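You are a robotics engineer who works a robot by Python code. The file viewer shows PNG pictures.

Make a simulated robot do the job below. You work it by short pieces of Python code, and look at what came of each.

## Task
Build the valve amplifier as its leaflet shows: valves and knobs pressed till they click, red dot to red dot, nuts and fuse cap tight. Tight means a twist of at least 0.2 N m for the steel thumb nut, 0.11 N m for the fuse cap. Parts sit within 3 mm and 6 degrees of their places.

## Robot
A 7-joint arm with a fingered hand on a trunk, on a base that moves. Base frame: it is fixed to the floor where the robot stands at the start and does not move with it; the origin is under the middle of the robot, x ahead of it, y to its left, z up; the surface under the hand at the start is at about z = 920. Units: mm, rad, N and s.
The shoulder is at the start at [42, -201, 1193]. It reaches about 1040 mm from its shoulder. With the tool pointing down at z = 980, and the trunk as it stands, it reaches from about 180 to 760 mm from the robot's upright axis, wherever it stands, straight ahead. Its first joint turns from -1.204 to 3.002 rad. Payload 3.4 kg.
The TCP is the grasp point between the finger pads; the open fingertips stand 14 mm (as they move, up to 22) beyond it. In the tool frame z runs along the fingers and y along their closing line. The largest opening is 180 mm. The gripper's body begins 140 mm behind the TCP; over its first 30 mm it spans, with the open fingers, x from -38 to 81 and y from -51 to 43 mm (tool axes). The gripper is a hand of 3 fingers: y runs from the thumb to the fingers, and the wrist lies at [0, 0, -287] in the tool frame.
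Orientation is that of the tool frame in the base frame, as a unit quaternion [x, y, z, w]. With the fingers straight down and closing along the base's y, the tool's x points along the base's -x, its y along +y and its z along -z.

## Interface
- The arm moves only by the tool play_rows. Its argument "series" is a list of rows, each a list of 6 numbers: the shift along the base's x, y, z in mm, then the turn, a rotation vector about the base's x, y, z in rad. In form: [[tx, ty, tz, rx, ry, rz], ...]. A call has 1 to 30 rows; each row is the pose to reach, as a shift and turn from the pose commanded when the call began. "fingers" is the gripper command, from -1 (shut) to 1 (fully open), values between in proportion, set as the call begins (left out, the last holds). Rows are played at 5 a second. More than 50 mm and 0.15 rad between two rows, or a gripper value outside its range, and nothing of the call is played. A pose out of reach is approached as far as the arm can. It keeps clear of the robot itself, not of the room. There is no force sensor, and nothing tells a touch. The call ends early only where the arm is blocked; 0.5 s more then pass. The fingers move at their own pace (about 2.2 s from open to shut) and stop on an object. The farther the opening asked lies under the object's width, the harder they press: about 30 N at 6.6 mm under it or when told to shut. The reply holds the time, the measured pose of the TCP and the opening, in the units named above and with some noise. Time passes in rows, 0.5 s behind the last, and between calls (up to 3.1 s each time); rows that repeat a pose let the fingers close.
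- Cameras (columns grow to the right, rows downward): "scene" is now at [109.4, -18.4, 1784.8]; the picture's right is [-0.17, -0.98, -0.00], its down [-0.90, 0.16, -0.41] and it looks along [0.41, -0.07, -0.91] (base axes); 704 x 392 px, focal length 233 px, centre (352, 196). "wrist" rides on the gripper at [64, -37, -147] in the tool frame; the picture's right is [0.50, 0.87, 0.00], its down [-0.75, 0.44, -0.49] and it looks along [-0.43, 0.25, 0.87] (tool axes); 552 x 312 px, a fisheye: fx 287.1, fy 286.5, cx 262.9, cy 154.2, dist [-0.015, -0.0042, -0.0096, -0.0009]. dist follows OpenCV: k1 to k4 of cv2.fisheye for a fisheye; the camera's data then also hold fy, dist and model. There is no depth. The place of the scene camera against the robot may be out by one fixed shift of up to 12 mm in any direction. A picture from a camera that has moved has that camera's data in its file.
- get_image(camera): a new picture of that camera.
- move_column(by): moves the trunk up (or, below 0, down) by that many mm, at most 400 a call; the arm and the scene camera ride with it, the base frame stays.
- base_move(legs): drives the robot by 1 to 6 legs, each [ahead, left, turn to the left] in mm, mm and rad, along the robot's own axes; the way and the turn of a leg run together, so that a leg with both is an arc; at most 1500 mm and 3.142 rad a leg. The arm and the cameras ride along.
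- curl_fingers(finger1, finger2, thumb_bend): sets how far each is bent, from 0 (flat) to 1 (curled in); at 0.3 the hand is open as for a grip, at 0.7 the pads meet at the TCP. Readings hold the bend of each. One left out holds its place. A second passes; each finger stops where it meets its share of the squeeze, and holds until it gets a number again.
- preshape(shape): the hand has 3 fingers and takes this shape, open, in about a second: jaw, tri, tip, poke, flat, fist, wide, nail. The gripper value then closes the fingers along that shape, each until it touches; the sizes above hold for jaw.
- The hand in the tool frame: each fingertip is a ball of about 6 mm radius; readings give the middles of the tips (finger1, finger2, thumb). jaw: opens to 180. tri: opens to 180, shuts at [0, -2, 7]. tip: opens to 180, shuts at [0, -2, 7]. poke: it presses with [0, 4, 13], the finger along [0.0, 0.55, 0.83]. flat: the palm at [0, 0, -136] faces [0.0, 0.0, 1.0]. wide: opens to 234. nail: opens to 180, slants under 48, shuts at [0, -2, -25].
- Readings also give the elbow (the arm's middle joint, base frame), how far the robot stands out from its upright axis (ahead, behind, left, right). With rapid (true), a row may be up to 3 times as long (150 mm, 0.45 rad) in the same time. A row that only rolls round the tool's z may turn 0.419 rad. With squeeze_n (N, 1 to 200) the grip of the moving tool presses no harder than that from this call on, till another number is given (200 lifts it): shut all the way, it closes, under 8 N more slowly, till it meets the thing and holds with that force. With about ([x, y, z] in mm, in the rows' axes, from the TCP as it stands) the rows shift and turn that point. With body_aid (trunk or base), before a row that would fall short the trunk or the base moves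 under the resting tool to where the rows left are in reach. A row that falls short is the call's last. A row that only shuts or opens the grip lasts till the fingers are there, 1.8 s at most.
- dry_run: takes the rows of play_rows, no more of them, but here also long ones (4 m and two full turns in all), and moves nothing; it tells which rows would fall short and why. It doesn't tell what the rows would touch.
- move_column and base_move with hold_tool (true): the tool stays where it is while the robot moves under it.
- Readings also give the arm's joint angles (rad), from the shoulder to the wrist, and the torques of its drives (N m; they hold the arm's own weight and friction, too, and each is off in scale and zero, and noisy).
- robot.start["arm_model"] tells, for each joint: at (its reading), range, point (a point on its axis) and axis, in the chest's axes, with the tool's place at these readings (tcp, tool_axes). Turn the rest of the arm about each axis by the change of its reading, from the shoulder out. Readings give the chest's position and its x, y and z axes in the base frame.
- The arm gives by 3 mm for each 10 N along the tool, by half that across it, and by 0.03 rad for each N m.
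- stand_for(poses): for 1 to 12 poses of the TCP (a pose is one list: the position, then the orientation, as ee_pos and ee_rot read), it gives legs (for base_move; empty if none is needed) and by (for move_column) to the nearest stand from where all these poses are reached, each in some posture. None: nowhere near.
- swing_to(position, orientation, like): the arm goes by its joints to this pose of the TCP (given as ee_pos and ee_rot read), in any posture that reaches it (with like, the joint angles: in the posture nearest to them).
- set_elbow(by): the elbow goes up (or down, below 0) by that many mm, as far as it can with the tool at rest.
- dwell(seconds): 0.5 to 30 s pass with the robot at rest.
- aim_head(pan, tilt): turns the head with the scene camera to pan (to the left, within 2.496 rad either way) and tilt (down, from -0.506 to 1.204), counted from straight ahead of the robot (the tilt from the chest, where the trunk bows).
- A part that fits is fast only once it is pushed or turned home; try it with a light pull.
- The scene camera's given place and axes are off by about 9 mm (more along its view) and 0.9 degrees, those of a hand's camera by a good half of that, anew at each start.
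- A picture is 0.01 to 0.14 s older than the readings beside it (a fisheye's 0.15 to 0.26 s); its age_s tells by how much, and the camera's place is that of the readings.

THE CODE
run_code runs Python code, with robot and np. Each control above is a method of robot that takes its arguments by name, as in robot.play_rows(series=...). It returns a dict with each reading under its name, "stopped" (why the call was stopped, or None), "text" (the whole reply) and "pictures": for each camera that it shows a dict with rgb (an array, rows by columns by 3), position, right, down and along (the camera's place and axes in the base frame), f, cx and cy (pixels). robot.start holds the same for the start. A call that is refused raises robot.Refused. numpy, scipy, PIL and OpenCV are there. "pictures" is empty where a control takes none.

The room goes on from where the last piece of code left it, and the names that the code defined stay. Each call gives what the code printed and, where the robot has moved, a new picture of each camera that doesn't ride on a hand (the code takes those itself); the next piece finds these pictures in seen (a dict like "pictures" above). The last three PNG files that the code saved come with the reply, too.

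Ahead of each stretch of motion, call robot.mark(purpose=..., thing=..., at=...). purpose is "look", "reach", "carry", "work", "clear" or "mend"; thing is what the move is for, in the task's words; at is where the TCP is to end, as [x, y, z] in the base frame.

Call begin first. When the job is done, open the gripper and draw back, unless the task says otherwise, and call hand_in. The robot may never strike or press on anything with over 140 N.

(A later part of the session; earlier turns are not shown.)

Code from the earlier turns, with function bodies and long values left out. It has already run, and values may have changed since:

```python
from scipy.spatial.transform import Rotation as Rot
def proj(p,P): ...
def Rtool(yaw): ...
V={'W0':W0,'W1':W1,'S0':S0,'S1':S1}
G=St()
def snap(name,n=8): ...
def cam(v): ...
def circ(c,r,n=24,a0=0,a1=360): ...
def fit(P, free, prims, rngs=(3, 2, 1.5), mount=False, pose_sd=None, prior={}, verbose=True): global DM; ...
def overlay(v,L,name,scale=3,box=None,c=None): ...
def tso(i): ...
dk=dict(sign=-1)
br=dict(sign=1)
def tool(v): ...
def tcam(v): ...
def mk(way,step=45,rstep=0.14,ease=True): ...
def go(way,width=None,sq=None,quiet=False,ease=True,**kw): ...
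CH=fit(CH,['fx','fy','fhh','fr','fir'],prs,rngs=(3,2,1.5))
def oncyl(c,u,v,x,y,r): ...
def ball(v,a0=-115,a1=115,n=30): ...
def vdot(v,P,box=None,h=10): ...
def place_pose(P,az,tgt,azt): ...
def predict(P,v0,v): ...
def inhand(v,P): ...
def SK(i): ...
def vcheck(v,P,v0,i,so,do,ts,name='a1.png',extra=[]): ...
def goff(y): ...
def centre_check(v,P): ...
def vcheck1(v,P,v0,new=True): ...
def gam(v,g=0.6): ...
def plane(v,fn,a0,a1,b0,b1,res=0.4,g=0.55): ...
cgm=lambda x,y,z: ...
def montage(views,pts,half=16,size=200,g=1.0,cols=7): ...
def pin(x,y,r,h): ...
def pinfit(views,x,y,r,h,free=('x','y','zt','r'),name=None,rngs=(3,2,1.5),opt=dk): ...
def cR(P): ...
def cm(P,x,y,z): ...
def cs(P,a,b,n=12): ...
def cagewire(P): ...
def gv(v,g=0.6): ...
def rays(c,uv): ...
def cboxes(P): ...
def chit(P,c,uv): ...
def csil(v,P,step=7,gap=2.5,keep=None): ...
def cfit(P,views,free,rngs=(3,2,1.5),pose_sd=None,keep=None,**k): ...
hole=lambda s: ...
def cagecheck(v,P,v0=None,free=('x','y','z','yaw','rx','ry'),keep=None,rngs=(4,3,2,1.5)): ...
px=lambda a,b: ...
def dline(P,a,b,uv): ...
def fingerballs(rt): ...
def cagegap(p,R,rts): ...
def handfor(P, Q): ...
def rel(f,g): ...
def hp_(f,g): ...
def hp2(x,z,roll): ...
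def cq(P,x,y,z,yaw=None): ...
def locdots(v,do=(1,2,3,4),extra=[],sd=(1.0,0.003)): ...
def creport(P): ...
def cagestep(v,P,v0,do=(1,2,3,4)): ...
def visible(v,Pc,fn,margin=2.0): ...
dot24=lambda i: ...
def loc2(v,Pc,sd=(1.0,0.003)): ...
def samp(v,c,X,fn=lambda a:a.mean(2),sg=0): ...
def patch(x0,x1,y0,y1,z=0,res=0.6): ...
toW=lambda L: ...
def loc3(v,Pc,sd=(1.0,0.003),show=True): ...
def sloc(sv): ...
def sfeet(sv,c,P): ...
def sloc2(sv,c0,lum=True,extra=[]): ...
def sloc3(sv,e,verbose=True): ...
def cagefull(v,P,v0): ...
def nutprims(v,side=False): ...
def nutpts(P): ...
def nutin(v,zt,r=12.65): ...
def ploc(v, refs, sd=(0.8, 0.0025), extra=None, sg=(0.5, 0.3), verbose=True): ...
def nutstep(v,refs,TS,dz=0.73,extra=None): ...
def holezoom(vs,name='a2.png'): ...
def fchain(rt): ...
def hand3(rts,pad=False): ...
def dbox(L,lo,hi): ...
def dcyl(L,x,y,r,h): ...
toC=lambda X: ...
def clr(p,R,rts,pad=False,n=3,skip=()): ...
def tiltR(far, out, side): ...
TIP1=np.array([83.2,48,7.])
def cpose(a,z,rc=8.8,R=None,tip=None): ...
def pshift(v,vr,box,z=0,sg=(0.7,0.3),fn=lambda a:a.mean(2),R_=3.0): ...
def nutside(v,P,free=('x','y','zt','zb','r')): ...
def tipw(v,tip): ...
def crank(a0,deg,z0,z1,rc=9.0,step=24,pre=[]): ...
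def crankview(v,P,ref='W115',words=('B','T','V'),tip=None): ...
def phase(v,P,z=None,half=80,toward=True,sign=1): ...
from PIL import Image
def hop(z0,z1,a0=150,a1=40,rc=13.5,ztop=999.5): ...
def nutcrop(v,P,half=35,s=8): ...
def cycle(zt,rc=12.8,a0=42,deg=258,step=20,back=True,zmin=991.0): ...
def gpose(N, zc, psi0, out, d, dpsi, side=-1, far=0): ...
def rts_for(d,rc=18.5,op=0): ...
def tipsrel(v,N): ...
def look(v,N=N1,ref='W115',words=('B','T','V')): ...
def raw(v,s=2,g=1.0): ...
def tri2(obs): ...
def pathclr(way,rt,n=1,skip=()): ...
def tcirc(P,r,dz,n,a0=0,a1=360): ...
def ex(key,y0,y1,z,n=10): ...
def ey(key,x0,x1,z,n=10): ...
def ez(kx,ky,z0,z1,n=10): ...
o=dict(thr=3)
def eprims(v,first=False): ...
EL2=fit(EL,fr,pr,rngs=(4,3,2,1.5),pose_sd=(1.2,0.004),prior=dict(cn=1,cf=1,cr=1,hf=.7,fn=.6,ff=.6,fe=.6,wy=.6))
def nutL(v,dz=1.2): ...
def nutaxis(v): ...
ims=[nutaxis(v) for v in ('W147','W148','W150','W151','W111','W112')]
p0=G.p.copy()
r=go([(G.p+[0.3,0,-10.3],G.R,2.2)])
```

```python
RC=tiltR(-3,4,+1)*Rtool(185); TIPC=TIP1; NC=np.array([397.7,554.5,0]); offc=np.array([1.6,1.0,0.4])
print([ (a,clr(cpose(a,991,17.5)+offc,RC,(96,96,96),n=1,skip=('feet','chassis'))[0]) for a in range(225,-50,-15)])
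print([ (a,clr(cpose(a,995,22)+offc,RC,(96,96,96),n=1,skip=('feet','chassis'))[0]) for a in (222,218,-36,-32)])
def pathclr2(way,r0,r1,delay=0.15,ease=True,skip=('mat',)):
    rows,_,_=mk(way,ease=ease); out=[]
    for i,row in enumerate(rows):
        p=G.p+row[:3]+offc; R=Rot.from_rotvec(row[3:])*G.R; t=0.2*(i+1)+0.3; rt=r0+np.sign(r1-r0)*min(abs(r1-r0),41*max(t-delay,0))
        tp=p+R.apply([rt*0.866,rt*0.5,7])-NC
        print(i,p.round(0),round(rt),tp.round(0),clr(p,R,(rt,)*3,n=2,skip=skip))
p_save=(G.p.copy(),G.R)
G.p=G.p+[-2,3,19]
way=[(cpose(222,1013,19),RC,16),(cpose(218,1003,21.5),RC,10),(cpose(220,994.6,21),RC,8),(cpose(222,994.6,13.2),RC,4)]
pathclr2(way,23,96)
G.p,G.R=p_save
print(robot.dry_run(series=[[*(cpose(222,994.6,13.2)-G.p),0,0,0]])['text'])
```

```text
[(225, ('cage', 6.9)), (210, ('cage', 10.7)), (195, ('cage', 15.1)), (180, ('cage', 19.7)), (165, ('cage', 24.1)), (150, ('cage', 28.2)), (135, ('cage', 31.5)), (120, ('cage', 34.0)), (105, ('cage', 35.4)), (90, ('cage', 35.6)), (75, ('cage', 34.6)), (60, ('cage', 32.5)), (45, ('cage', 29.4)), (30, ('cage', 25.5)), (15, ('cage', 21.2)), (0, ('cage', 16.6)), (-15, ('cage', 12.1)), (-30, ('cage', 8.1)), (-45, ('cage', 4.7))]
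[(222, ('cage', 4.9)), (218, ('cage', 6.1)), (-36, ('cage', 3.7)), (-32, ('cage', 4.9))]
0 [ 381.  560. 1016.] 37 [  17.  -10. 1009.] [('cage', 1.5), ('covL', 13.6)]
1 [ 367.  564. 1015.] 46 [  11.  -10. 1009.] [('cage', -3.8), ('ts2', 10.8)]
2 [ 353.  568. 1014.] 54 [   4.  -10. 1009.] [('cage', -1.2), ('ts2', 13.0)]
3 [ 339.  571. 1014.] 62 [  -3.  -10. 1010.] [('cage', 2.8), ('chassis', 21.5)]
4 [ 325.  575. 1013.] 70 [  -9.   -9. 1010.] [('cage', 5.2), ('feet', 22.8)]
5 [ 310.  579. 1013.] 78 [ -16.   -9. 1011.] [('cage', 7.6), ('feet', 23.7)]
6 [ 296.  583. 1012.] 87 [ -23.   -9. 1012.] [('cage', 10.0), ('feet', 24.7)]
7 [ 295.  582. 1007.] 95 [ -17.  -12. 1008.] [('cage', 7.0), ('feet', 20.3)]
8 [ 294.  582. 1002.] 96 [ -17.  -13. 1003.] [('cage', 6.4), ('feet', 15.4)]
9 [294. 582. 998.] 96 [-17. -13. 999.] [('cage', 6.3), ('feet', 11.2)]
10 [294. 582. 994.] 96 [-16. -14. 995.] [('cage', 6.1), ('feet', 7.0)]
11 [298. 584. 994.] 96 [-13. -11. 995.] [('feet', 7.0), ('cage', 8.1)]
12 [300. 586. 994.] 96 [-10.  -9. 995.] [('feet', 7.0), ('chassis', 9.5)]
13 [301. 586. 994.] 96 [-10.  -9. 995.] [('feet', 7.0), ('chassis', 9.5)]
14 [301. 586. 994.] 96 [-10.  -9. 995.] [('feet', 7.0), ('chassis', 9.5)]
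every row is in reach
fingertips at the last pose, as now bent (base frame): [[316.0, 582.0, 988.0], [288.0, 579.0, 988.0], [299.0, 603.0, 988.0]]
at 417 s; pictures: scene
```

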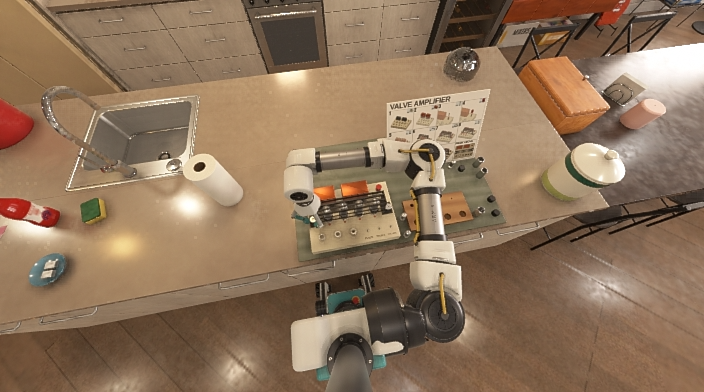

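```python
pe=cpose(222,994.6,13.2)
robot.mark(purpose='work',thing='thumb nut',at=[float(x) for x in pe])
p0=G.p.copy()
r=go([(p0+[0,0.2,1.5],G.R),(p0+[0,0.5,2.5],G.R),(p0+[-0.3,1.5,10],G.R),(p0+[-1.5,7,20],G.R)],width=36,ease=False)
way=[(G.p+[-16,11,2],RC,20),(cpose(180,1014,18),RC,16),(cpose(216,1003,21.5),RC,10),(cpose(220,994.6,21),RC,8),(pe,RC,4)]
pathclr2(way,24,96)
```

```text
t 418.6 pos [395.6, 561.1, 1016.8] err [1.6 1.6 0.1] yaw -175.1 tilt [-0.01  0.23] w 35.4 bend [0.63, 0.63, 0.62] q [ 1.72  0.28 -1.57  1.8  -1.46  1.58 -0.06] elb [431.8, 210.3, 1299.6]  
0 [ 380.  571. 1019.] 38 [  17.    0. 1015.] [('cage', 10.4), ('covL', 17.3)]
1 [ 365.  575. 1018.] 47 [  10.    1. 1015.] [('cage', 10.2), ('ts2', 16.2)]
2 [ 351.  579. 1017.] 55 [   3.    1. 1015.] [('cage', 13.3), ('ts2', 20.4)]
3 [ 336.  583. 1016.] 63 [  -4.    2. 1014.] [('cage', 15.7), ('chassis', 23.5)]
4 [ 322.  587. 1015.] 71 [ -11.    2. 1014.] [('cage', 18.0), ('chassis', 26.0)]
5 [ 307.  591. 1014.] 79 [ -19.    3. 1014.] [('cage', 20.4), ('feet', 26.1)]
6 [ 292.  595. 1013.] 88 [ -26.    4. 1013.] [('cage', 22.7), ('feet', 25.8)]
7 [ 293.  589. 1008.] 96 [ -18.   -6. 1008.] [('cage', 13.5), ('feet', 20.9)]
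8 [ 293.  583. 1002.] 96 [ -17.  -13. 1003.] [('cage', 7.1), ('feet', 15.4)]
9 [294. 582. 998.] 96 [-17. -13. 999.] [('cage', 6.6), ('feet', 11.2)]
10 [294. 582. 994.] 96 [-16. -14. 995.] [('cage', 6.1), ('feet', 7.0)]
11 [298. 584. 994.] 96 [-13. -11. 995.] [('feet', 7.0), ('cage', 8.1)]
12 [300. 586. 994.] 96 [-10.  -9. 995.] [('feet', 7.0), ('chassis', 9.5)]
13 [301. 586. 994.] 96 [-10.  -9. 995.] [('feet', 7.0), ('chassis', 9.5)]
14 [301. 586. 994.] 96 [-10.  -9. 995.] [('feet', 7.0), ('chassis', 9.5)]
at 419 s; pictures: scene
```

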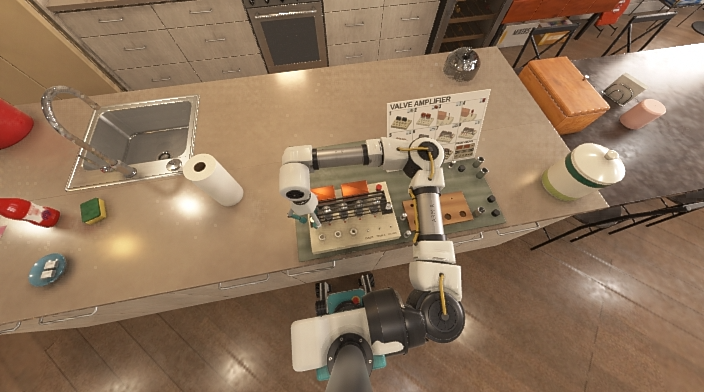

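```python
way=[(G.p+[-16,11,10],RC,22),(cpose(178,1022,19),RC,15),(cpose(212,1006,21.5),RC,10),(cpose(220,994.6,21),RC,7),(pe,RC,4)]
r=go(way,width=180); print(r['fingertips'],r['joint torques'])
v='W154'; snap(v); print(tipw(v,TIPC)-NC)
overlay(v,[circ([NC[0],NC[1],999.6],12.8,24),circ([NC[0],NC[1],990],12.8,24)],'a1.png',2)
```

```text
t 422.7 pos [299.8, 585.9, 994.8] err [0.8 0.5 1.3] yaw -175.2 tilt [ 3.35 -3.42] w 179.9 bend [0.31, 0.3, 0.29] q [ 1.74  0.08 -1.62  1.94 -1.49  1.57  0.28] elb [435.3, 284.5, 1310.3]  
[[81.3, 49.4, 7.6], [-84.6, 48.9, 7.6], [0.0, -95.5, 8.4]] [25.12, 0.08, 6.46, -3.93, -0.18, -0.15, -0.17]
[-12.79280848 -10.6348738  994.97688148]
at 423 s; pictures: scene, a1.png
```

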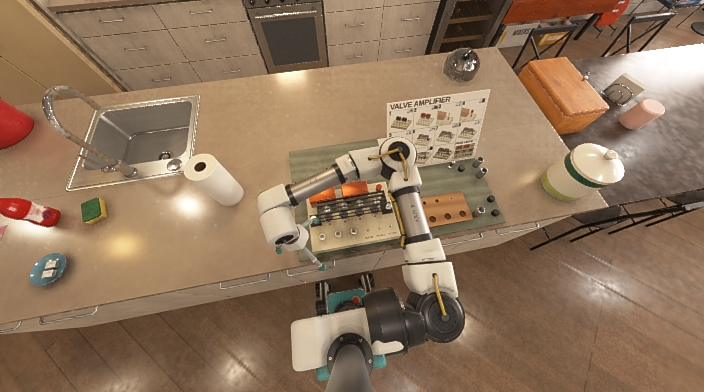

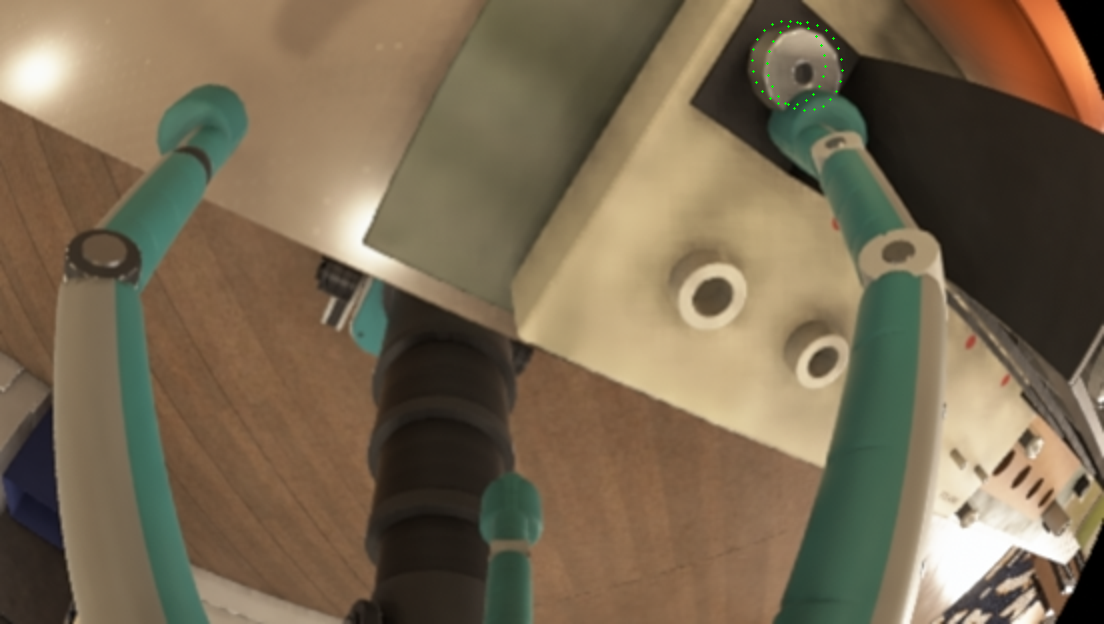

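```python
def lprims(v): return [(v,ex('fn',146,161,2.4),o),(v,ey('fe',-22,16,2.4,14),o),(v,ez('fn','wy',25,100),o),(v,ez('ff','wy',5,50),o),(v,lambda P:tso(3)(CH),dk),(v,lambda P:tso(2)(CH),dk)]
v='W154'; V[v].pop('E',None)
EL3=fit(dict(EL2,fn=-24.7,ff=24.7),['fn','ff','fe','wy'],lprims(v),rngs=(4,3,2,1.5),pose_sd=(1.5,0.003),prior=dict(fn=.7,ff=.7,fe=.7,wy=.7)); V[v]['E']=G.last[1][v]
def nprimsL(v,r=12.8): 
    a0=np.degrees(np.arctan2(*(V[v]['position'][:2]-NC[:2])[::-1]))
    return [(v,lambda P:circ([P['x'],P['y'],P['zt']],P['r'],30,-70,170),dict(br,thr=2,usemask=False)),(v,lambda P:circ([P['x'],P['y'],P['zt']],P['rh'],12),dict(dk,thr=2,usemask=False))]
QL=fit(dict(x=NC[0],y=NC[1],zt=999.6,r=12.8,rh=3.3),['x','y','r','rh'],nprimsL(v),rngs=(3,2,1.5)); print(tipw(v,TIPC)-[QL['x'],QL['y'],QL['zt']])
def lview(v,P):
    if v not in V: snap(v)
    V[v].pop('E',None); fit(EL3,[],lprims(v),rngs=(4,3,2,1.5),pose_sd=(1.5,0.003),verbose=False); V[v]['E']=G.last[1][v]
    Q=fit(P,['zt'],nprimsL(v),rngs=(2,1.5,1.2),verbose=False); print(v,'nut top %.2f'%Q['zt'],'tip rel',(tipw(v,TIPC)-[Q['x'],Q['y'],Q['zt']]).round(1),V[v]['E'].round(4)); return Q
def lcrop(v,Q,s=8):
    m=proj(cam(v),np.array([[QL['x'],QL['y'],QL['zt']]]))[0].astype(int); return overlay(gv(v),[q[1](Q) for q in nprimsL(v)],None,s,(m[0]-29,m[1]-33,m[0]+29,m[1]+27))
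overlay(v,[q[1](EL3) for q in lprims(v)]+[q[1](QL) for q in nprimsL(v)],'a2.png',5,(320,0,552,200))
def cycleL(zt,rc=12.9,a0=222,deg=256,step=20,back=True,zmin=991.6,rc2=None):
    z=max(zt-4.4,zmin+0.5); n=int(np.ceil(deg/step)); way=[(cpose(a0-deg*(i+1)/n,z-0.5*(i+1)/n,rc),RC,49) for i in range(n)]
    a1=a0-deg; rc2=rc2 or rc
    if back: way+=[(cpose(a1+2,z+1,20.5),RC,8),(cpose(a1+4,zt+8.5,17),RC,14),(cpose(a0-2,zt+8.5,17),RC,26),(cpose(a0-4,z+3.5,21.3),RC,12),(cpose(a0-2,z-0.3,20),RC,8),(cpose(a0,z-0.5,rc2+1.5),RC,6),(cpose(a0,z-0.5,rc2),RC,6)]
    r=go(way,ease=False); print(r['fingertips'][0],r['joint torques']); return r
```

```text
n 66 med|res| px 0.10 cost 16 fn=-25.21(0.21) ff=23.86(0.51) fe=163.94(0.26) wy=122.62(0.69)
W154 [ 0.9821 -0.0822 -0.1684 -0.0014 -0.0127 -0.0002]
n 42 med|res| px 0.17 cost 9 x=398.35(0.05) y=553.23(0.06) r=13.06(0.05) rh=3.14(0.06)
[-10.61566295  -9.6684017   -4.22813022]
at 423 s; pictures: a2.png
```

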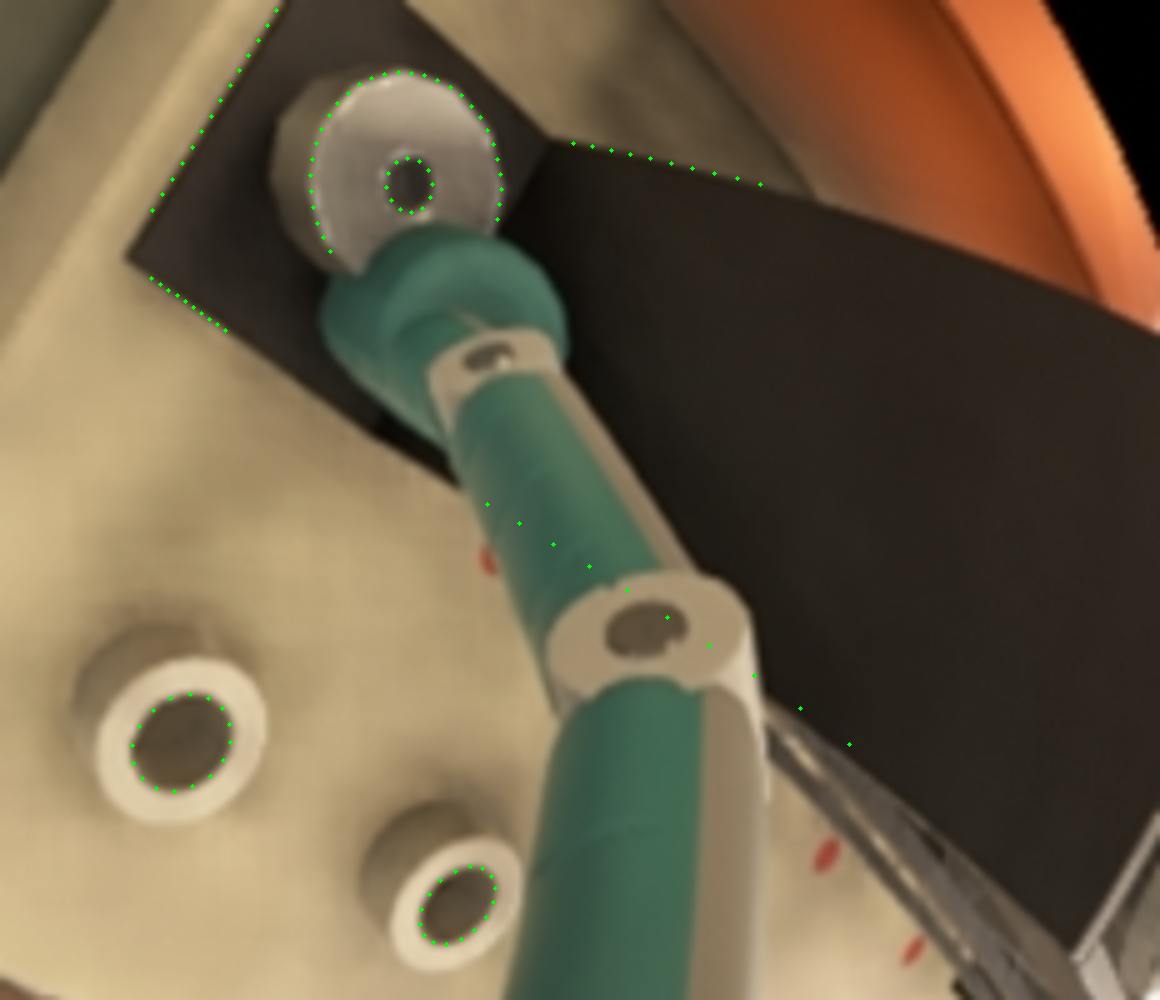

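```python
def lprims(v): return [(v,ex('fn',146,161,2.4),o),(v,ey('fe',-22,16,2.4,14),o),(v,ez('ff','wy',5,50),o),(v,ex('ff',126,145,2.4),o),(v,lambda P:tso(3)(CH),dk),(v,lambda P:tso(2)(CH),dk)]
Ls=[lview('W154',QL)]; k=155
for i in range(3):
    r=cycleL(Ls[-1]['zt']-(Ls[0]['zt']-999.6)); Ls.append(lview('W%d'%k,dict(Ls[-1],zt=Ls[-1]['zt']-0.3))); k+=1
    if np.hypot(*(np.array(r['ee_pos'])-G.p)[:2])>6: break
Image.fromarray(np.hstack([lcrop('W154',Ls[0]),lcrop('W%d'%(k-1),Ls[0]),lcrop('W%d'%(k-1),Ls[-1])])).save('a1.png')
```

```text
W154 nut top 999.02 tip rel [-10.4 -10.2  -5.1] [ 3.8662 -0.1937 -1.2169 -0.0036  0.0035 -0.0034]
t 427.5 pos [301.5, 586.9, 994.5] err [2.2 1.3 0.9] yaw -175.2 tilt [ 3.58 -3.41] w 179.8 bend [0.32, 0.3, 0.29] q [ 1.74  0.08 -1.61  1.94 -1.49  1.57  0.27] elb [436.3, 284.9, 1310.0]  
[79.1, 50.3, 8.8] [23.23, -0.13, 6.93, -2.88, 0.37, -0.54, -0.18]
W155 nut top 998.86 tip rel [-8.9 -9.4 -3.7] [ 3.3392  0.4008 -1.4764 -0.0041 -0.0026 -0.0028]
t 432.4 pos [299.3, 587.4, 999.4] err [0.  1.8 6. ] yaw -175.0 tilt [ 5.56 -4.23] w 179.9 bend [0.27, 0.3, 0.29] q [ 1.78  0.06 -1.62  1.95 -1.49  1.57  0.3 ] elb [430.9, 296.1, 1319.8]  
[86.2, 53.2, 6.1] [19.23, -0.13, 3.83, -2.28, 0.34, -0.95, -0.05]
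W156 nut top 998.48 tip rel [-11.5  -7.7   3.6] [ 3.1542 -0.7481 -2.53   -0.002   0.0033 -0.0044]
t 437.2 pos [299.6, 587.0, 997.8] err [0.3 1.4 4.8] yaw -175.0 tilt [ 5.56 -4.23] w 179.9 bend [0.27, 0.3, 0.29] q [ 1.77  0.06 -1.62  1.94 -1.49  1.58  0.29] elb [432.0, 293.4, 1320.6]  
[86.0, 53.6, 5.1] [18.97, -0.33, 3.55, -2.55, 0.24, -0.77, -0.04]
W157 nut top 998.40 tip rel [-10.5  -8.1   3.6] [ 3.4419 -0.0257 -2.1782 -0.0015  0.0043 -0.0025]
at 437 s; pictures: scene, a1.png
```

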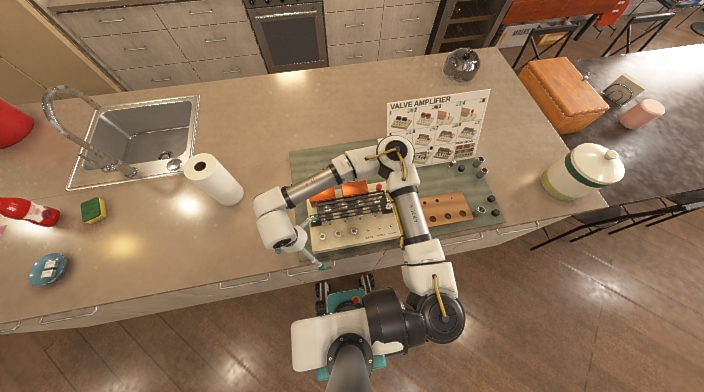

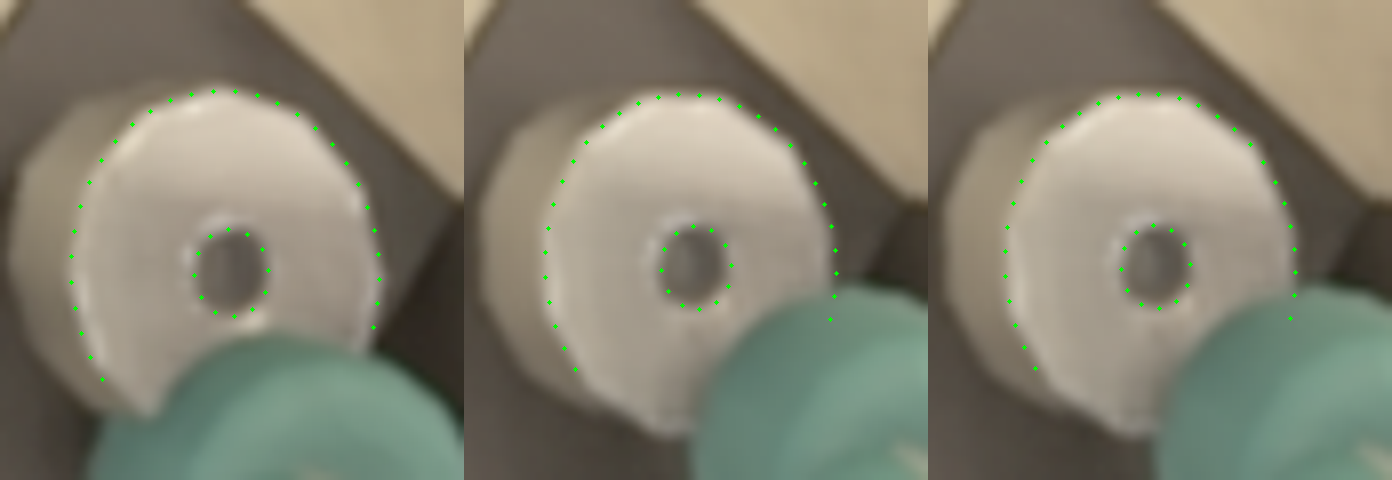

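```python
robot.mark(purpose='mend',thing='thumb nut',at=[float(x) for x in cpose(216,994,12.9)])
way=[(cpose(222,1003,14),RC,6),(cpose(214,1007,20),RC,8),(cpose(210,1004,25),RC,8),(cpose(212,994.2,24.5),RC,6),(cpose(216,994.0,18),RC,8),(cpose(216,994.0,12.9),RC,6)]
for p,R,*_ in way: print(clr(p+offc,R,(96,96,96),n=1))
r=go(way); print(r['fingertips'],r['joint torques'])
Ls.append(lview('W158',Ls[-1]))
Image.fromarray(np.hstack([lcrop('W154',Ls[0]),lcrop('W158',Ls[0]),lcrop('W158',Ls[-1])])).save('a1.png')
```

```text
[('cage', 9.7)]
[('cage', 8.4)]
[('cage', 7.6)]
[('feet', 6.6)]
[('feet', 6.4)]
[('feet', 6.4)]
t 439.9 pos [298.8, 586.4, 991.8] err [ 0.4 -0.3 -1.1] yaw -175.3 tilt [ 3.24 -3.54] w 179.1 bend [0.31, 0.3, 0.29] q [ 1.75  0.08 -1.62  1.94 -1.48  1.56  0.28] elb [434.9, 286.1, 1307.9]  
[[79.8, 48.6, 7.5], [-84.6, 48.9, 7.6], [0.0, -95.5, 8.4]] [24.33, 1.04, 6.84, -3.06, -0.12, -0.07, -0.14]
W158 nut top 998.28 tip rel [-11.2  -9.   -6. ] [ 2.496  -0.7438 -1.1846 -0.0033  0.0024 -0.0029]
at 440 s; pictures: scene, a1.png
```

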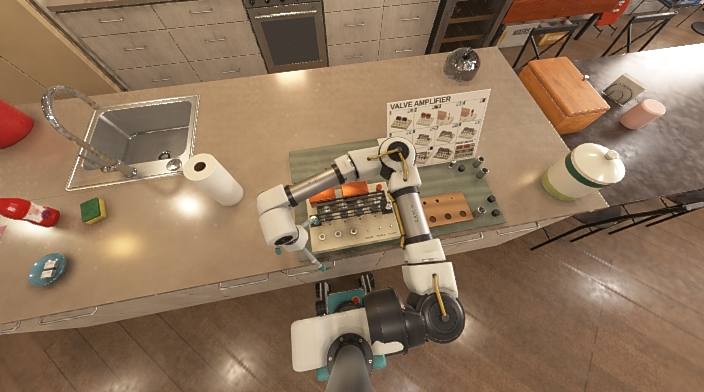

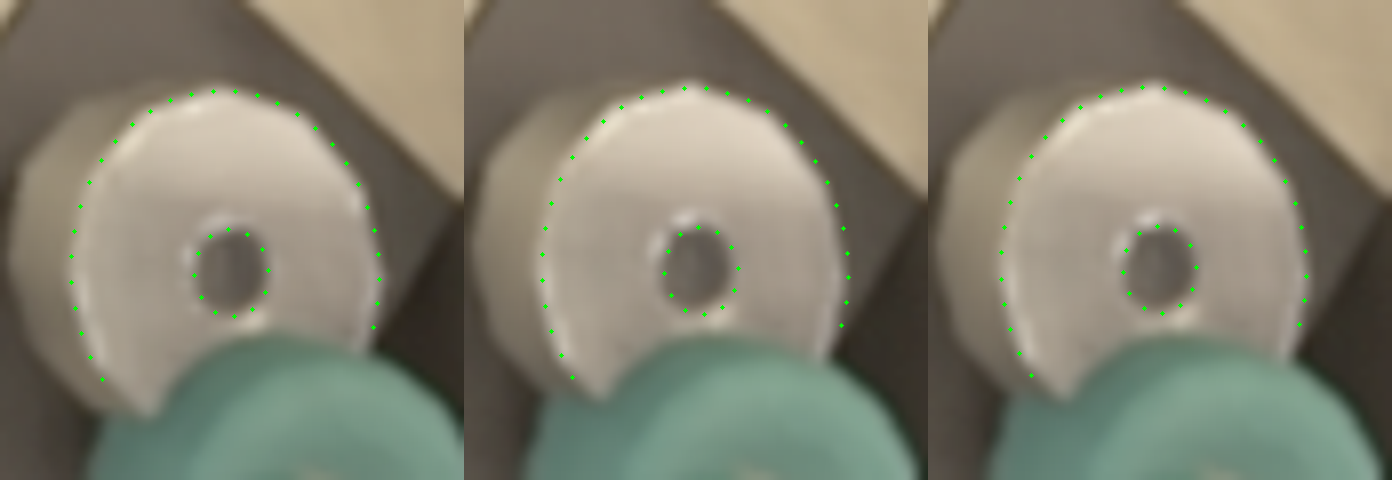

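```python
def cycleL(zt,rc=12.9,a0=216,deg=252,step=20,back=True,zmin=991.8,rc2=None):
    z=max(zt-4.4,zmin+0.5); n=int(np.ceil(deg/step)); way=[(cpose(a0-deg*(i+1)/n,z-0.5*(i+1)/n,rc),RC,49) for i in range(n)]
    a1=a0-deg; rc2=rc2 or rc
    if back: way+=[(cpose(a1+2,z+1,20.5),RC,8.5),(cpose(a1+8,zt+10,18),RC,15),(cpose(a0-10,zt+10,21),RC,20),(cpose(a0-6,zt+5,25),RC,12),(cpose(a0-5,z+2.5,25),RC,12),(cpose(a0-4,z-0.3,24),RC,8),(cpose(a0,z-0.5,18.5),RC,8),(cpose(a0,z-0.5,rc2+1.2),RC,6),(cpose(a0,z-0.5,rc2),RC,6)]
    r=go(way,ease=False); print(r['fingertips'][0],r['joint torques']); return r
robot.mark(purpose='work',thing='thumb nut',at=[float(x) for x in G.p]); k=159
for i in range(3):
    r=cycleL(Ls[-1]['zt']+0.6); Ls.append(lview('W%d'%k,dict(Ls[-1],zt=Ls[-1]['zt']-0.3))); k+=1
    e=np.array(r['ee_pos'])-G.p
    if np.hypot(*e[:2])>6 or e[2]>3: break
Image.fromarray(np.hstack([lcrop('W154',Ls[0]),lcrop('W%d'%(k-1),Ls[0]),lcrop('W%d'%(k-1),Ls[-1])])).save('a1.png')
```

```text
t 445.1 pos [299.3, 586.6, 993.7] err [ 0.9 -0.1  0.8] yaw -175.3 tilt [ 3.47 -3.64] w 179.4 bend [0.31, 0.3, 0.29] q [ 1.75  0.08 -1.62  1.94 -1.48  1.57  0.28] elb [434.8, 287.2, 1309.2]  
[78.6, 49.7, 7.7] [24.12, 0.26, 5.98, -3.67, -0.3, -0.2, -0.22]
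W159 nut top 997.84 tip rel [-11.1  -8.5  -3.8] [ 4.3582 -0.8166 -1.0399 -0.0017  0.0027 -0.0037]
t 450.4 pos [299.2, 586.8, 993.7] err [0.8 0.1 1.3] yaw -175.3 tilt [ 3.24 -3.54] w 180.0 bend [0.31, 0.3, 0.29] q [ 1.74  0.08 -1.62  1.94 -1.48  1.56  0.27] elb [435.0, 285.1, 1312.0]  
[80.0, 50.4, 8.8] [25.25, -0.14, 6.25, -3.03, -0.19, -0.18, -0.28]
W160 nut top 997.27 tip rel [-10.8  -8.3  -3.6] [ 4.3315 -0.2857 -0.9583 -0.0033  0.0023 -0.0044]
t 455.6 pos [297.8, 587.8, 993.0] err [-0.6  1.1  1.2] yaw -175.2 tilt [ 3.24 -3.53] w 180.0 bend [0.31, 0.3, 0.29] q [ 1.74  0.07 -1.62  1.94 -1.49  1.56  0.28] elb [434.3, 290.5, 1308.3]  
[80.0, 50.4, 8.8] [24.3, 1.06, 6.85, -3.22, -0.16, -0.12, -0.14]
W161 nut top 996.77 tip rel [-11.7  -8.1  -3.9] [ 2.8146 -0.4036 -1.285  -0.0017  0.0013 -0.0036]
at 456 s; pictures: scene, a1.png
```

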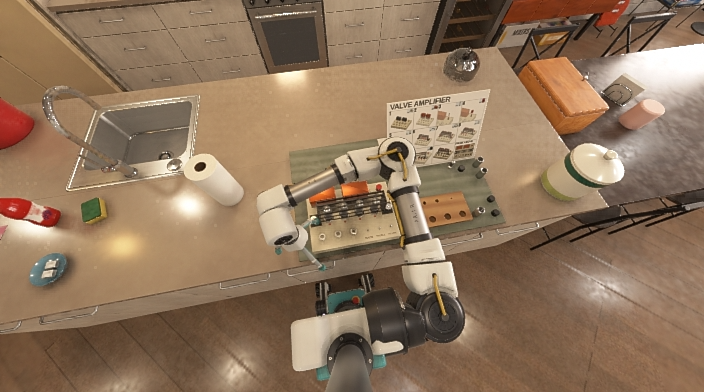

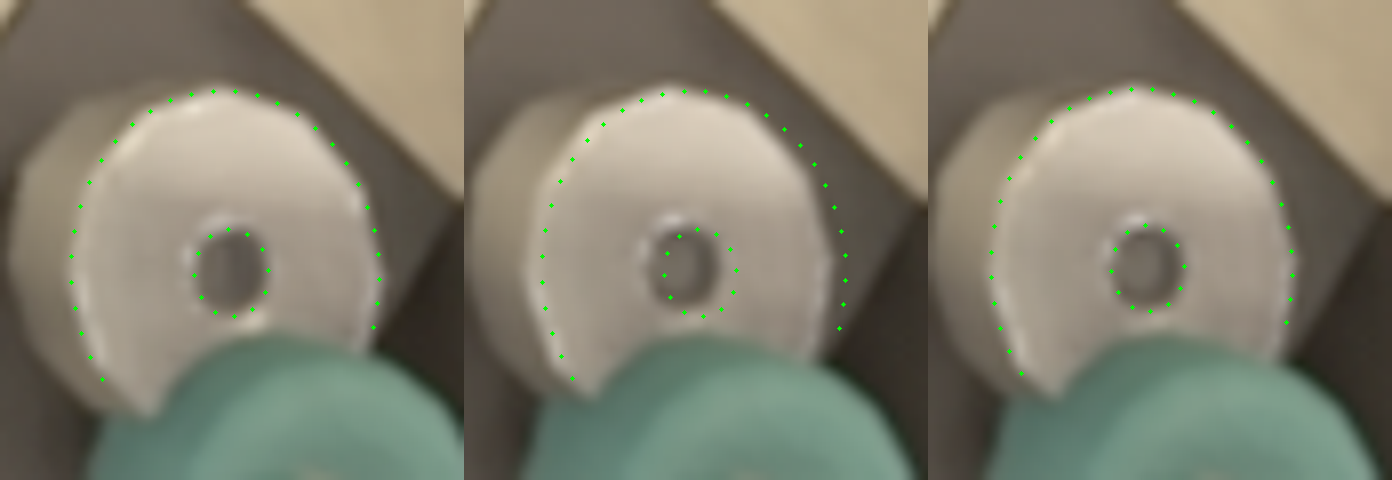

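```python
for i in range(2):
    r=cycleL(Ls[-1]['zt']+0.6,rc2=12.9 if i==0 else 14.3); Ls.append(lview('W%d'%k,dict(Ls[-1],zt=Ls[-1]['zt']-0.3))); k+=1
    e=np.array(r['ee_pos'])-G.p
    if np.hypot(*e[:2])>6 or e[2]>3: break
Image.fromarray(np.hstack([lcrop('W154',Ls[0]),lcrop('W%d'%(k-1),Ls[0]),lcrop('W%d'%(k-1),Ls[-1])])).save('a1.png')
```

```text
t 460.9 pos [299.3, 587.6, 992.9] err [0.9 0.9 1.6] yaw -175.2 tilt [ 3.36 -3.64] w 180.1 bend [0.31, 0.3, 0.29] q [ 1.76  0.07 -1.63  1.94 -1.48  1.55  0.28] elb [434.7, 288.3, 1314.2]  
[80.0, 50.4, 8.8] [24.37, 0.23, 6.35, -3.48, -0.33, -0.09, -0.28]
W162 nut top 996.36 tip rel [-11.7  -7.9  -3.9] [ 2.186  -0.4923 -1.1689 -0.003   0.0022 -0.0016]
t 466.1 pos [297.9, 587.1, 989.4] err [ 0.6  1.2 -1.5] yaw -175.2 tilt [ 3.47 -3.52] w 180.1 bend [0.31, 0.3, 0.29] q [ 1.75  0.08 -1.63  1.94 -1.48  1.56  0.28] elb [433.0, 284.5, 1311.7]  
[80.1, 48.7, 8.1] [24.57, -0.03, 6.52, -2.77, 0.0, -0.02, -0.1]
W163 nut top 995.84 tip rel [-11.8  -9.3  -5.6] [ 2.7798  0.4304 -2.2109 -0.0033  0.0022 -0.0037]
at 466 s; pictures: scene, a1.png
```

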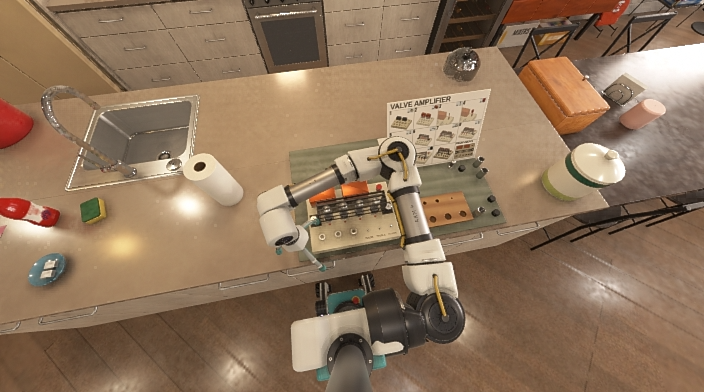

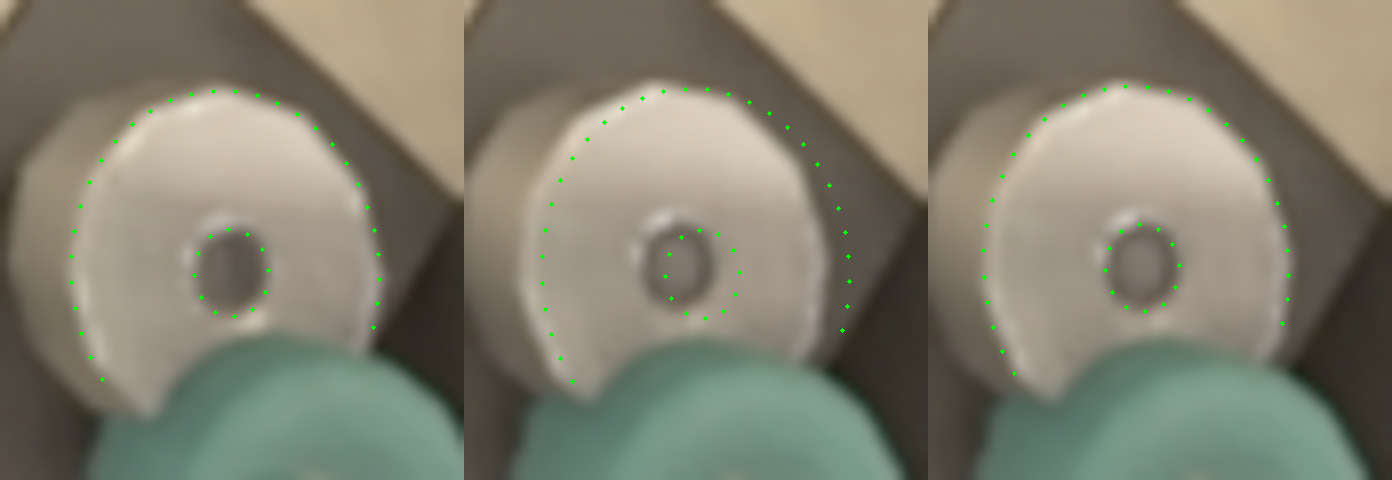

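```python
r=cycleL(996.6,rc=14.3,back=False,zmin=992.2)
v='W164'; snap(v); print(tipw(v,r['fingertips'][0])-NC); Image.fromarray(raw(v)).save('a1.png')
```

```text
t 469.4 pos [321.7, 586.6, 992.4] err [1.3 0.7 1.3] yaw -175.0 tilt [ 3.36 -3.41] w 180.0 bend [0.28, 0.3, 0.29] q [ 1.75  0.1  -1.63  1.9  -1.49  1.56  0.2 ] elb [433.3, 277.8, 1309.4]  
[84.6, 52.9, 6.3] [24.3, -0.58, 6.58, -1.04, 0.58, -0.18, 0.07]
[ 11.05112559 -13.81013666 994.10864379]
at 469 s; pictures: scene, a1.png
```

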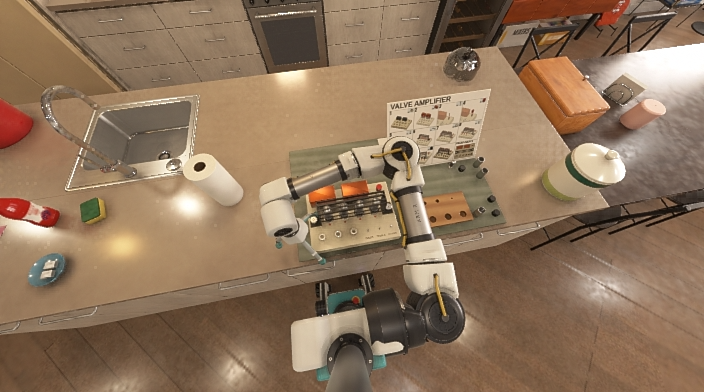

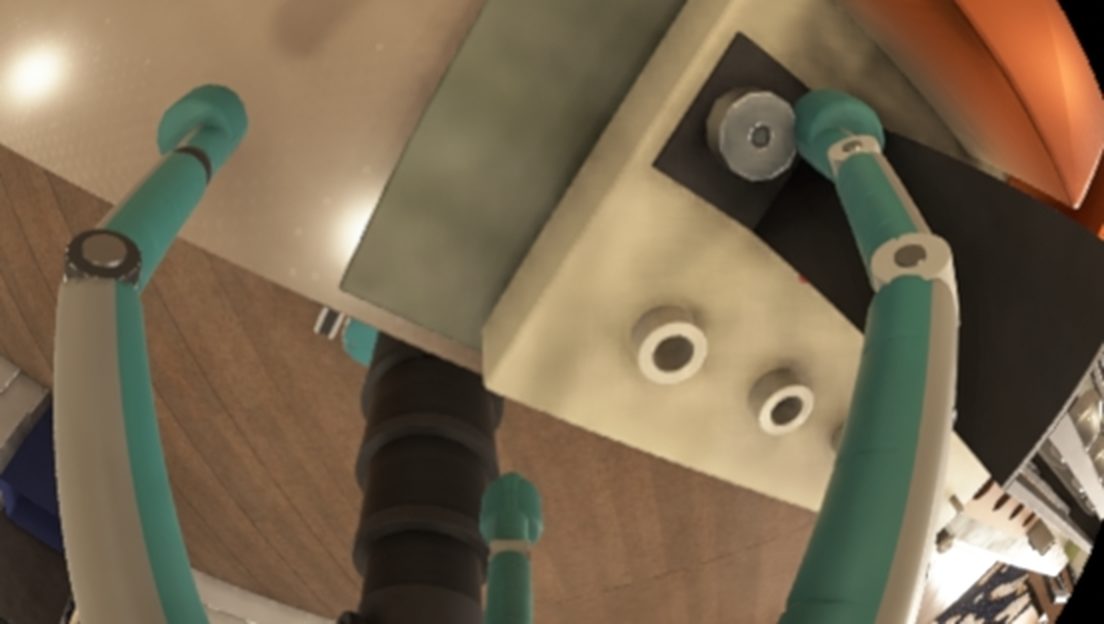

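```python
def backL(zt,z,rc2=14.3,a0=216,a1=-36):
    way=[(cpose(a1+2,z+1,20.5),RC,8.5),(cpose(a1+8,zt+10,18),RC,15),(cpose(a0-10,zt+10,21),RC,20),(cpose(a0-6,zt+5,25),RC,12),(cpose(a0-5,z+2.5,25),RC,12),(cpose(a0-4,z-0.3,24),RC,8),(cpose(a0,z-0.5,18.5),RC,8),(cpose(a0,z-0.5,rc2+1.2),RC,6),(cpose(a0,z-0.5,rc2),RC,6)]
    r=go(way,ease=False); print(r['fingertips'][0],r['joint torques']); return r
r=backL(996.2,992.7); Ls.append(lview('W165',dict(Ls[-1],zt=Ls[-1]['zt']-0.3)))
Image.fromarray(np.hstack([lcrop('W163',Ls[-2]),lcrop('W165',Ls[-2]),lcrop('W165',Ls[-1])])).save('a1.png')
```

```text
t 472.0 pos [298.0, 585.5, 993.1] err [ 0.7 -0.4  2. ] yaw -175.1 tilt [ 3.47 -3.41] w 180.1 bend [0.31, 0.3, 0.29] q [ 1.75  0.08 -1.63  1.95 -1.48  1.55  0.28] elb [433.5, 286.4, 1313.7]  
[80.6, 48.4, 7.5] [24.95, -0.12, 6.46, -2.58, 0.06, 0.08, -0.1]
W165 nut top 995.54 tip rel [-12.3  -9.4  -3.5] [ 3.4862 -0.1447 -0.7682 -0.0023  0.0049 -0.0027]
at 472 s; pictures: scene, a1.png
```

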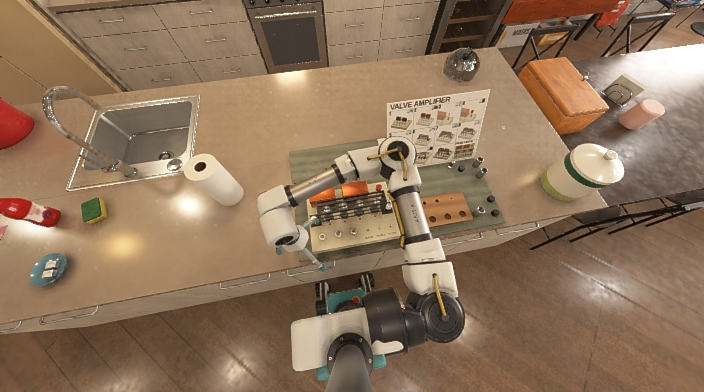

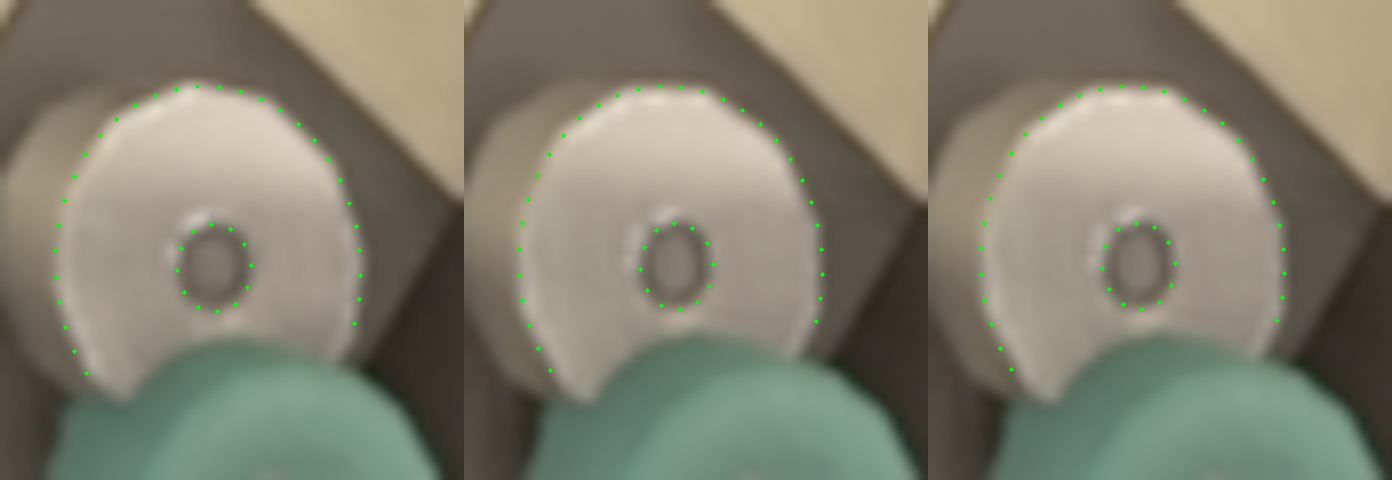

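```python
def tipaz(r):
    t=np.array(r['ee_pos'])+Rot.from_quat(r['ee_rot']).apply(r['fingertips'][0])-NC-[0.5,0,0]; return np.degrees(np.arctan2(t[1],t[0])),np.hypot(*t[:2]),t[2]
def arcs(rc=14.0,z=992.0,a0=216,n=3,deg=252):
    for j in range(n):
        a=a0-deg*j/n; b=a0-deg*(j+1)/n
        r=go([(cpose(a+(b-a)*f,z,rc),RC,49) for f in (0.25,0.5,0.75,1)],ease=False,quiet=True); az,rr,zz=tipaz(r); lag=(az-b+180)%360-180
        print('cmd az',b,'lag %.0f r %.1f z %.1f'%(lag,rr,zz),'err',(np.array(r['ee_pos'])-G.p).round(1),r['fingertips'][0],r['joint torques'])
        if lag>30: return b,True
    return b,False
b,stuck=arcs()
```

```text
cmd az 132.0 lag -0 r 19.6 z 991.7 err [1.  2.8 1.3] [80.1, 46.4, 7.9] [24.12, 0.48, 4.91, -1.49, 0.79, 1.25, 0.81]
cmd az 48.0 lag 102 r 19.6 z 992.2 err [-8.   2.   4.1] [67.2, 47.2, 10.5] [27.73, 4.69, 2.73, -7.5, -2.98, 2.07, -0.63]
at 476 s; pictures: scene
```

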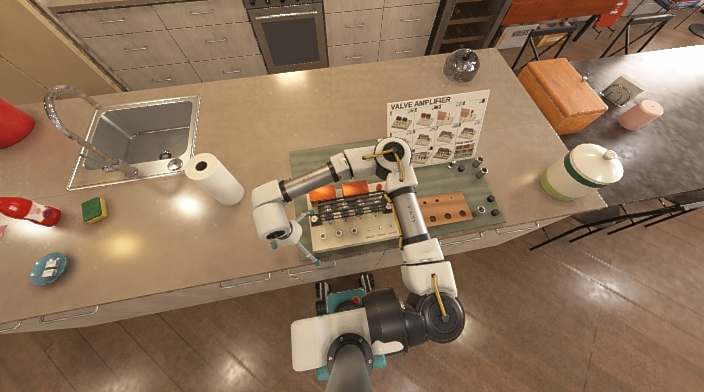

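```python
snap('W166')
way=[(cpose(110,992.5,14),RC,8),(cpose(140,993.5,17),RC,8),(cpose(138,993.5,25),RC,9),(cpose(112,993,25),RC,12),(cpose(85,992.3,23),RC,12),(cpose(75,992,17),RC,8),(cpose(75,992,13.3),RC,8)]
r=go(way,ease=False); print(tipaz(r),r['fingertips'][0],r['joint torques'])
Ls.append(lview('W167',Ls[-1])); 
def phaseL(v,Q): return phase(v,dict(Q),z=Q['zt'],half=179)
print(phaseL('W165',Ls[-2]),phaseL('W167',Ls[-1]))
Image.fromarray(raw('W167')).save('a1.png')
```

```text
t 478.8 pos [313.1, 607.4, 992.0] err [0.8 0.3 1.1] yaw -174.5 tilt [ 3.37 -3.51] w 180.3 bend [0.31, 0.3, 0.29] q [ 1.74  0.04 -1.63  1.86 -1.49  1.55  0.22] elb [433.4, 300.4, 1310.8]  
(np.float64(83.5259908913361), np.float64(15.495195604485305), np.float64(991.2086524182993)) [82.7, 45.2, 8.2] [24.69, 0.53, 5.56, -1.39, 0.49, 0.88, 0.37]
W167 nut top 996.71 tip rel [ 3.4 13.9 -4.7] [ 3.0885 -1.2849 -0.3884  0.0003 -0.0014 -0.0069]
(26.6, 0.158, 156) (29.5, 0.147, 99)
at 479 s; pictures: scene, a1.png
```

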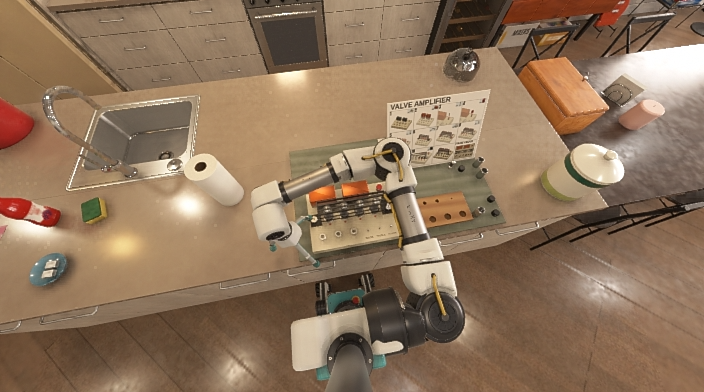

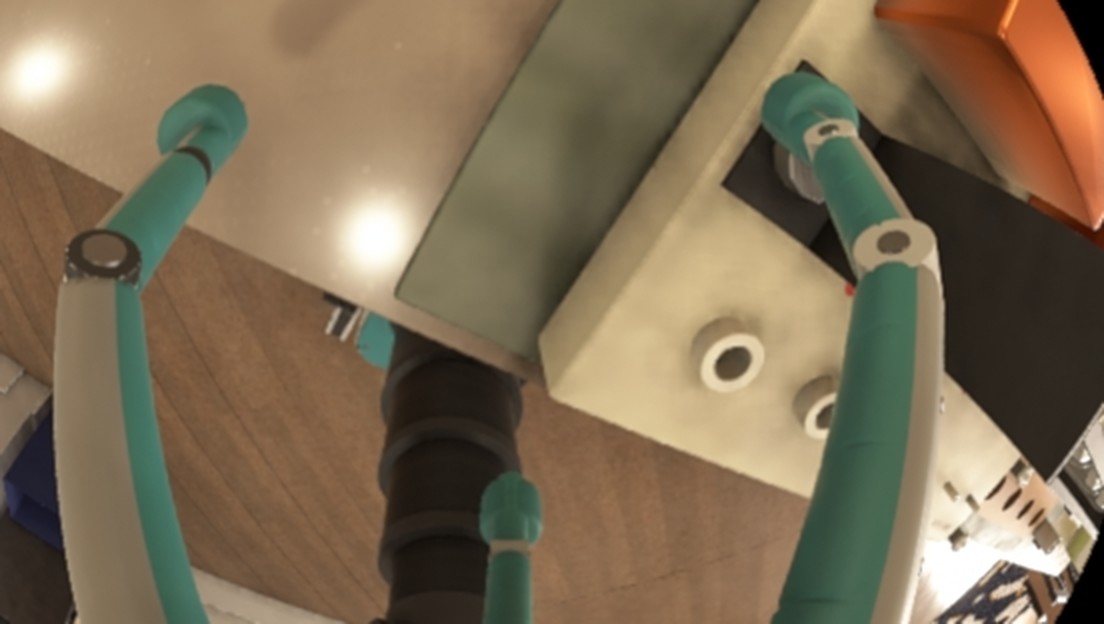

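```python
Ls.pop()
b,stuck=arcs(rc=13.3,z=992.2,a0=75,n=2,deg=110)
Ls.append(lview('W168',Ls[-1])); Q164=lview('W164',Ls[-1]); print(phaseL('W164',Q164),phaseL('W168',Ls[-1]))
Image.fromarray(np.hstack([lcrop('W164',Q164),lcrop('W168',Q164),lcrop('W168',Ls[-1])])).save('a1.png')
```

```text
cmd az 20.0 lag -29 r 18.0 z 995.8 err [ 3.1 -0.6  1.3] [86.8, 54.8, 4.7] [23.75, 0.19, 5.87, -1.18, 0.78, -0.08, 0.22]
cmd az -35.0 lag 21 r 16.7 z 993.8 err [4.2 2.8 1.2] [86.2, 47.4, 6.5] [21.56, -0.53, 5.7, 0.91, 1.62, -0.28, 0.56]
W168 nut top 995.06 tip rel [13.2 -8.4 -3.2] [ 3.1724  0.2012 -1.6985 -0.0027 -0.0007 -0.002 ]
W164 nut top 995.27 tip rel [11.8 -8.4 -3.6] [ 3.4176 -0.2813 -1.5061 -0.0017  0.0008 -0.0009]
(28.1, 0.142, 185) (10.8, 0.151, 175)
at 482 s; pictures: scene, a1.png
```

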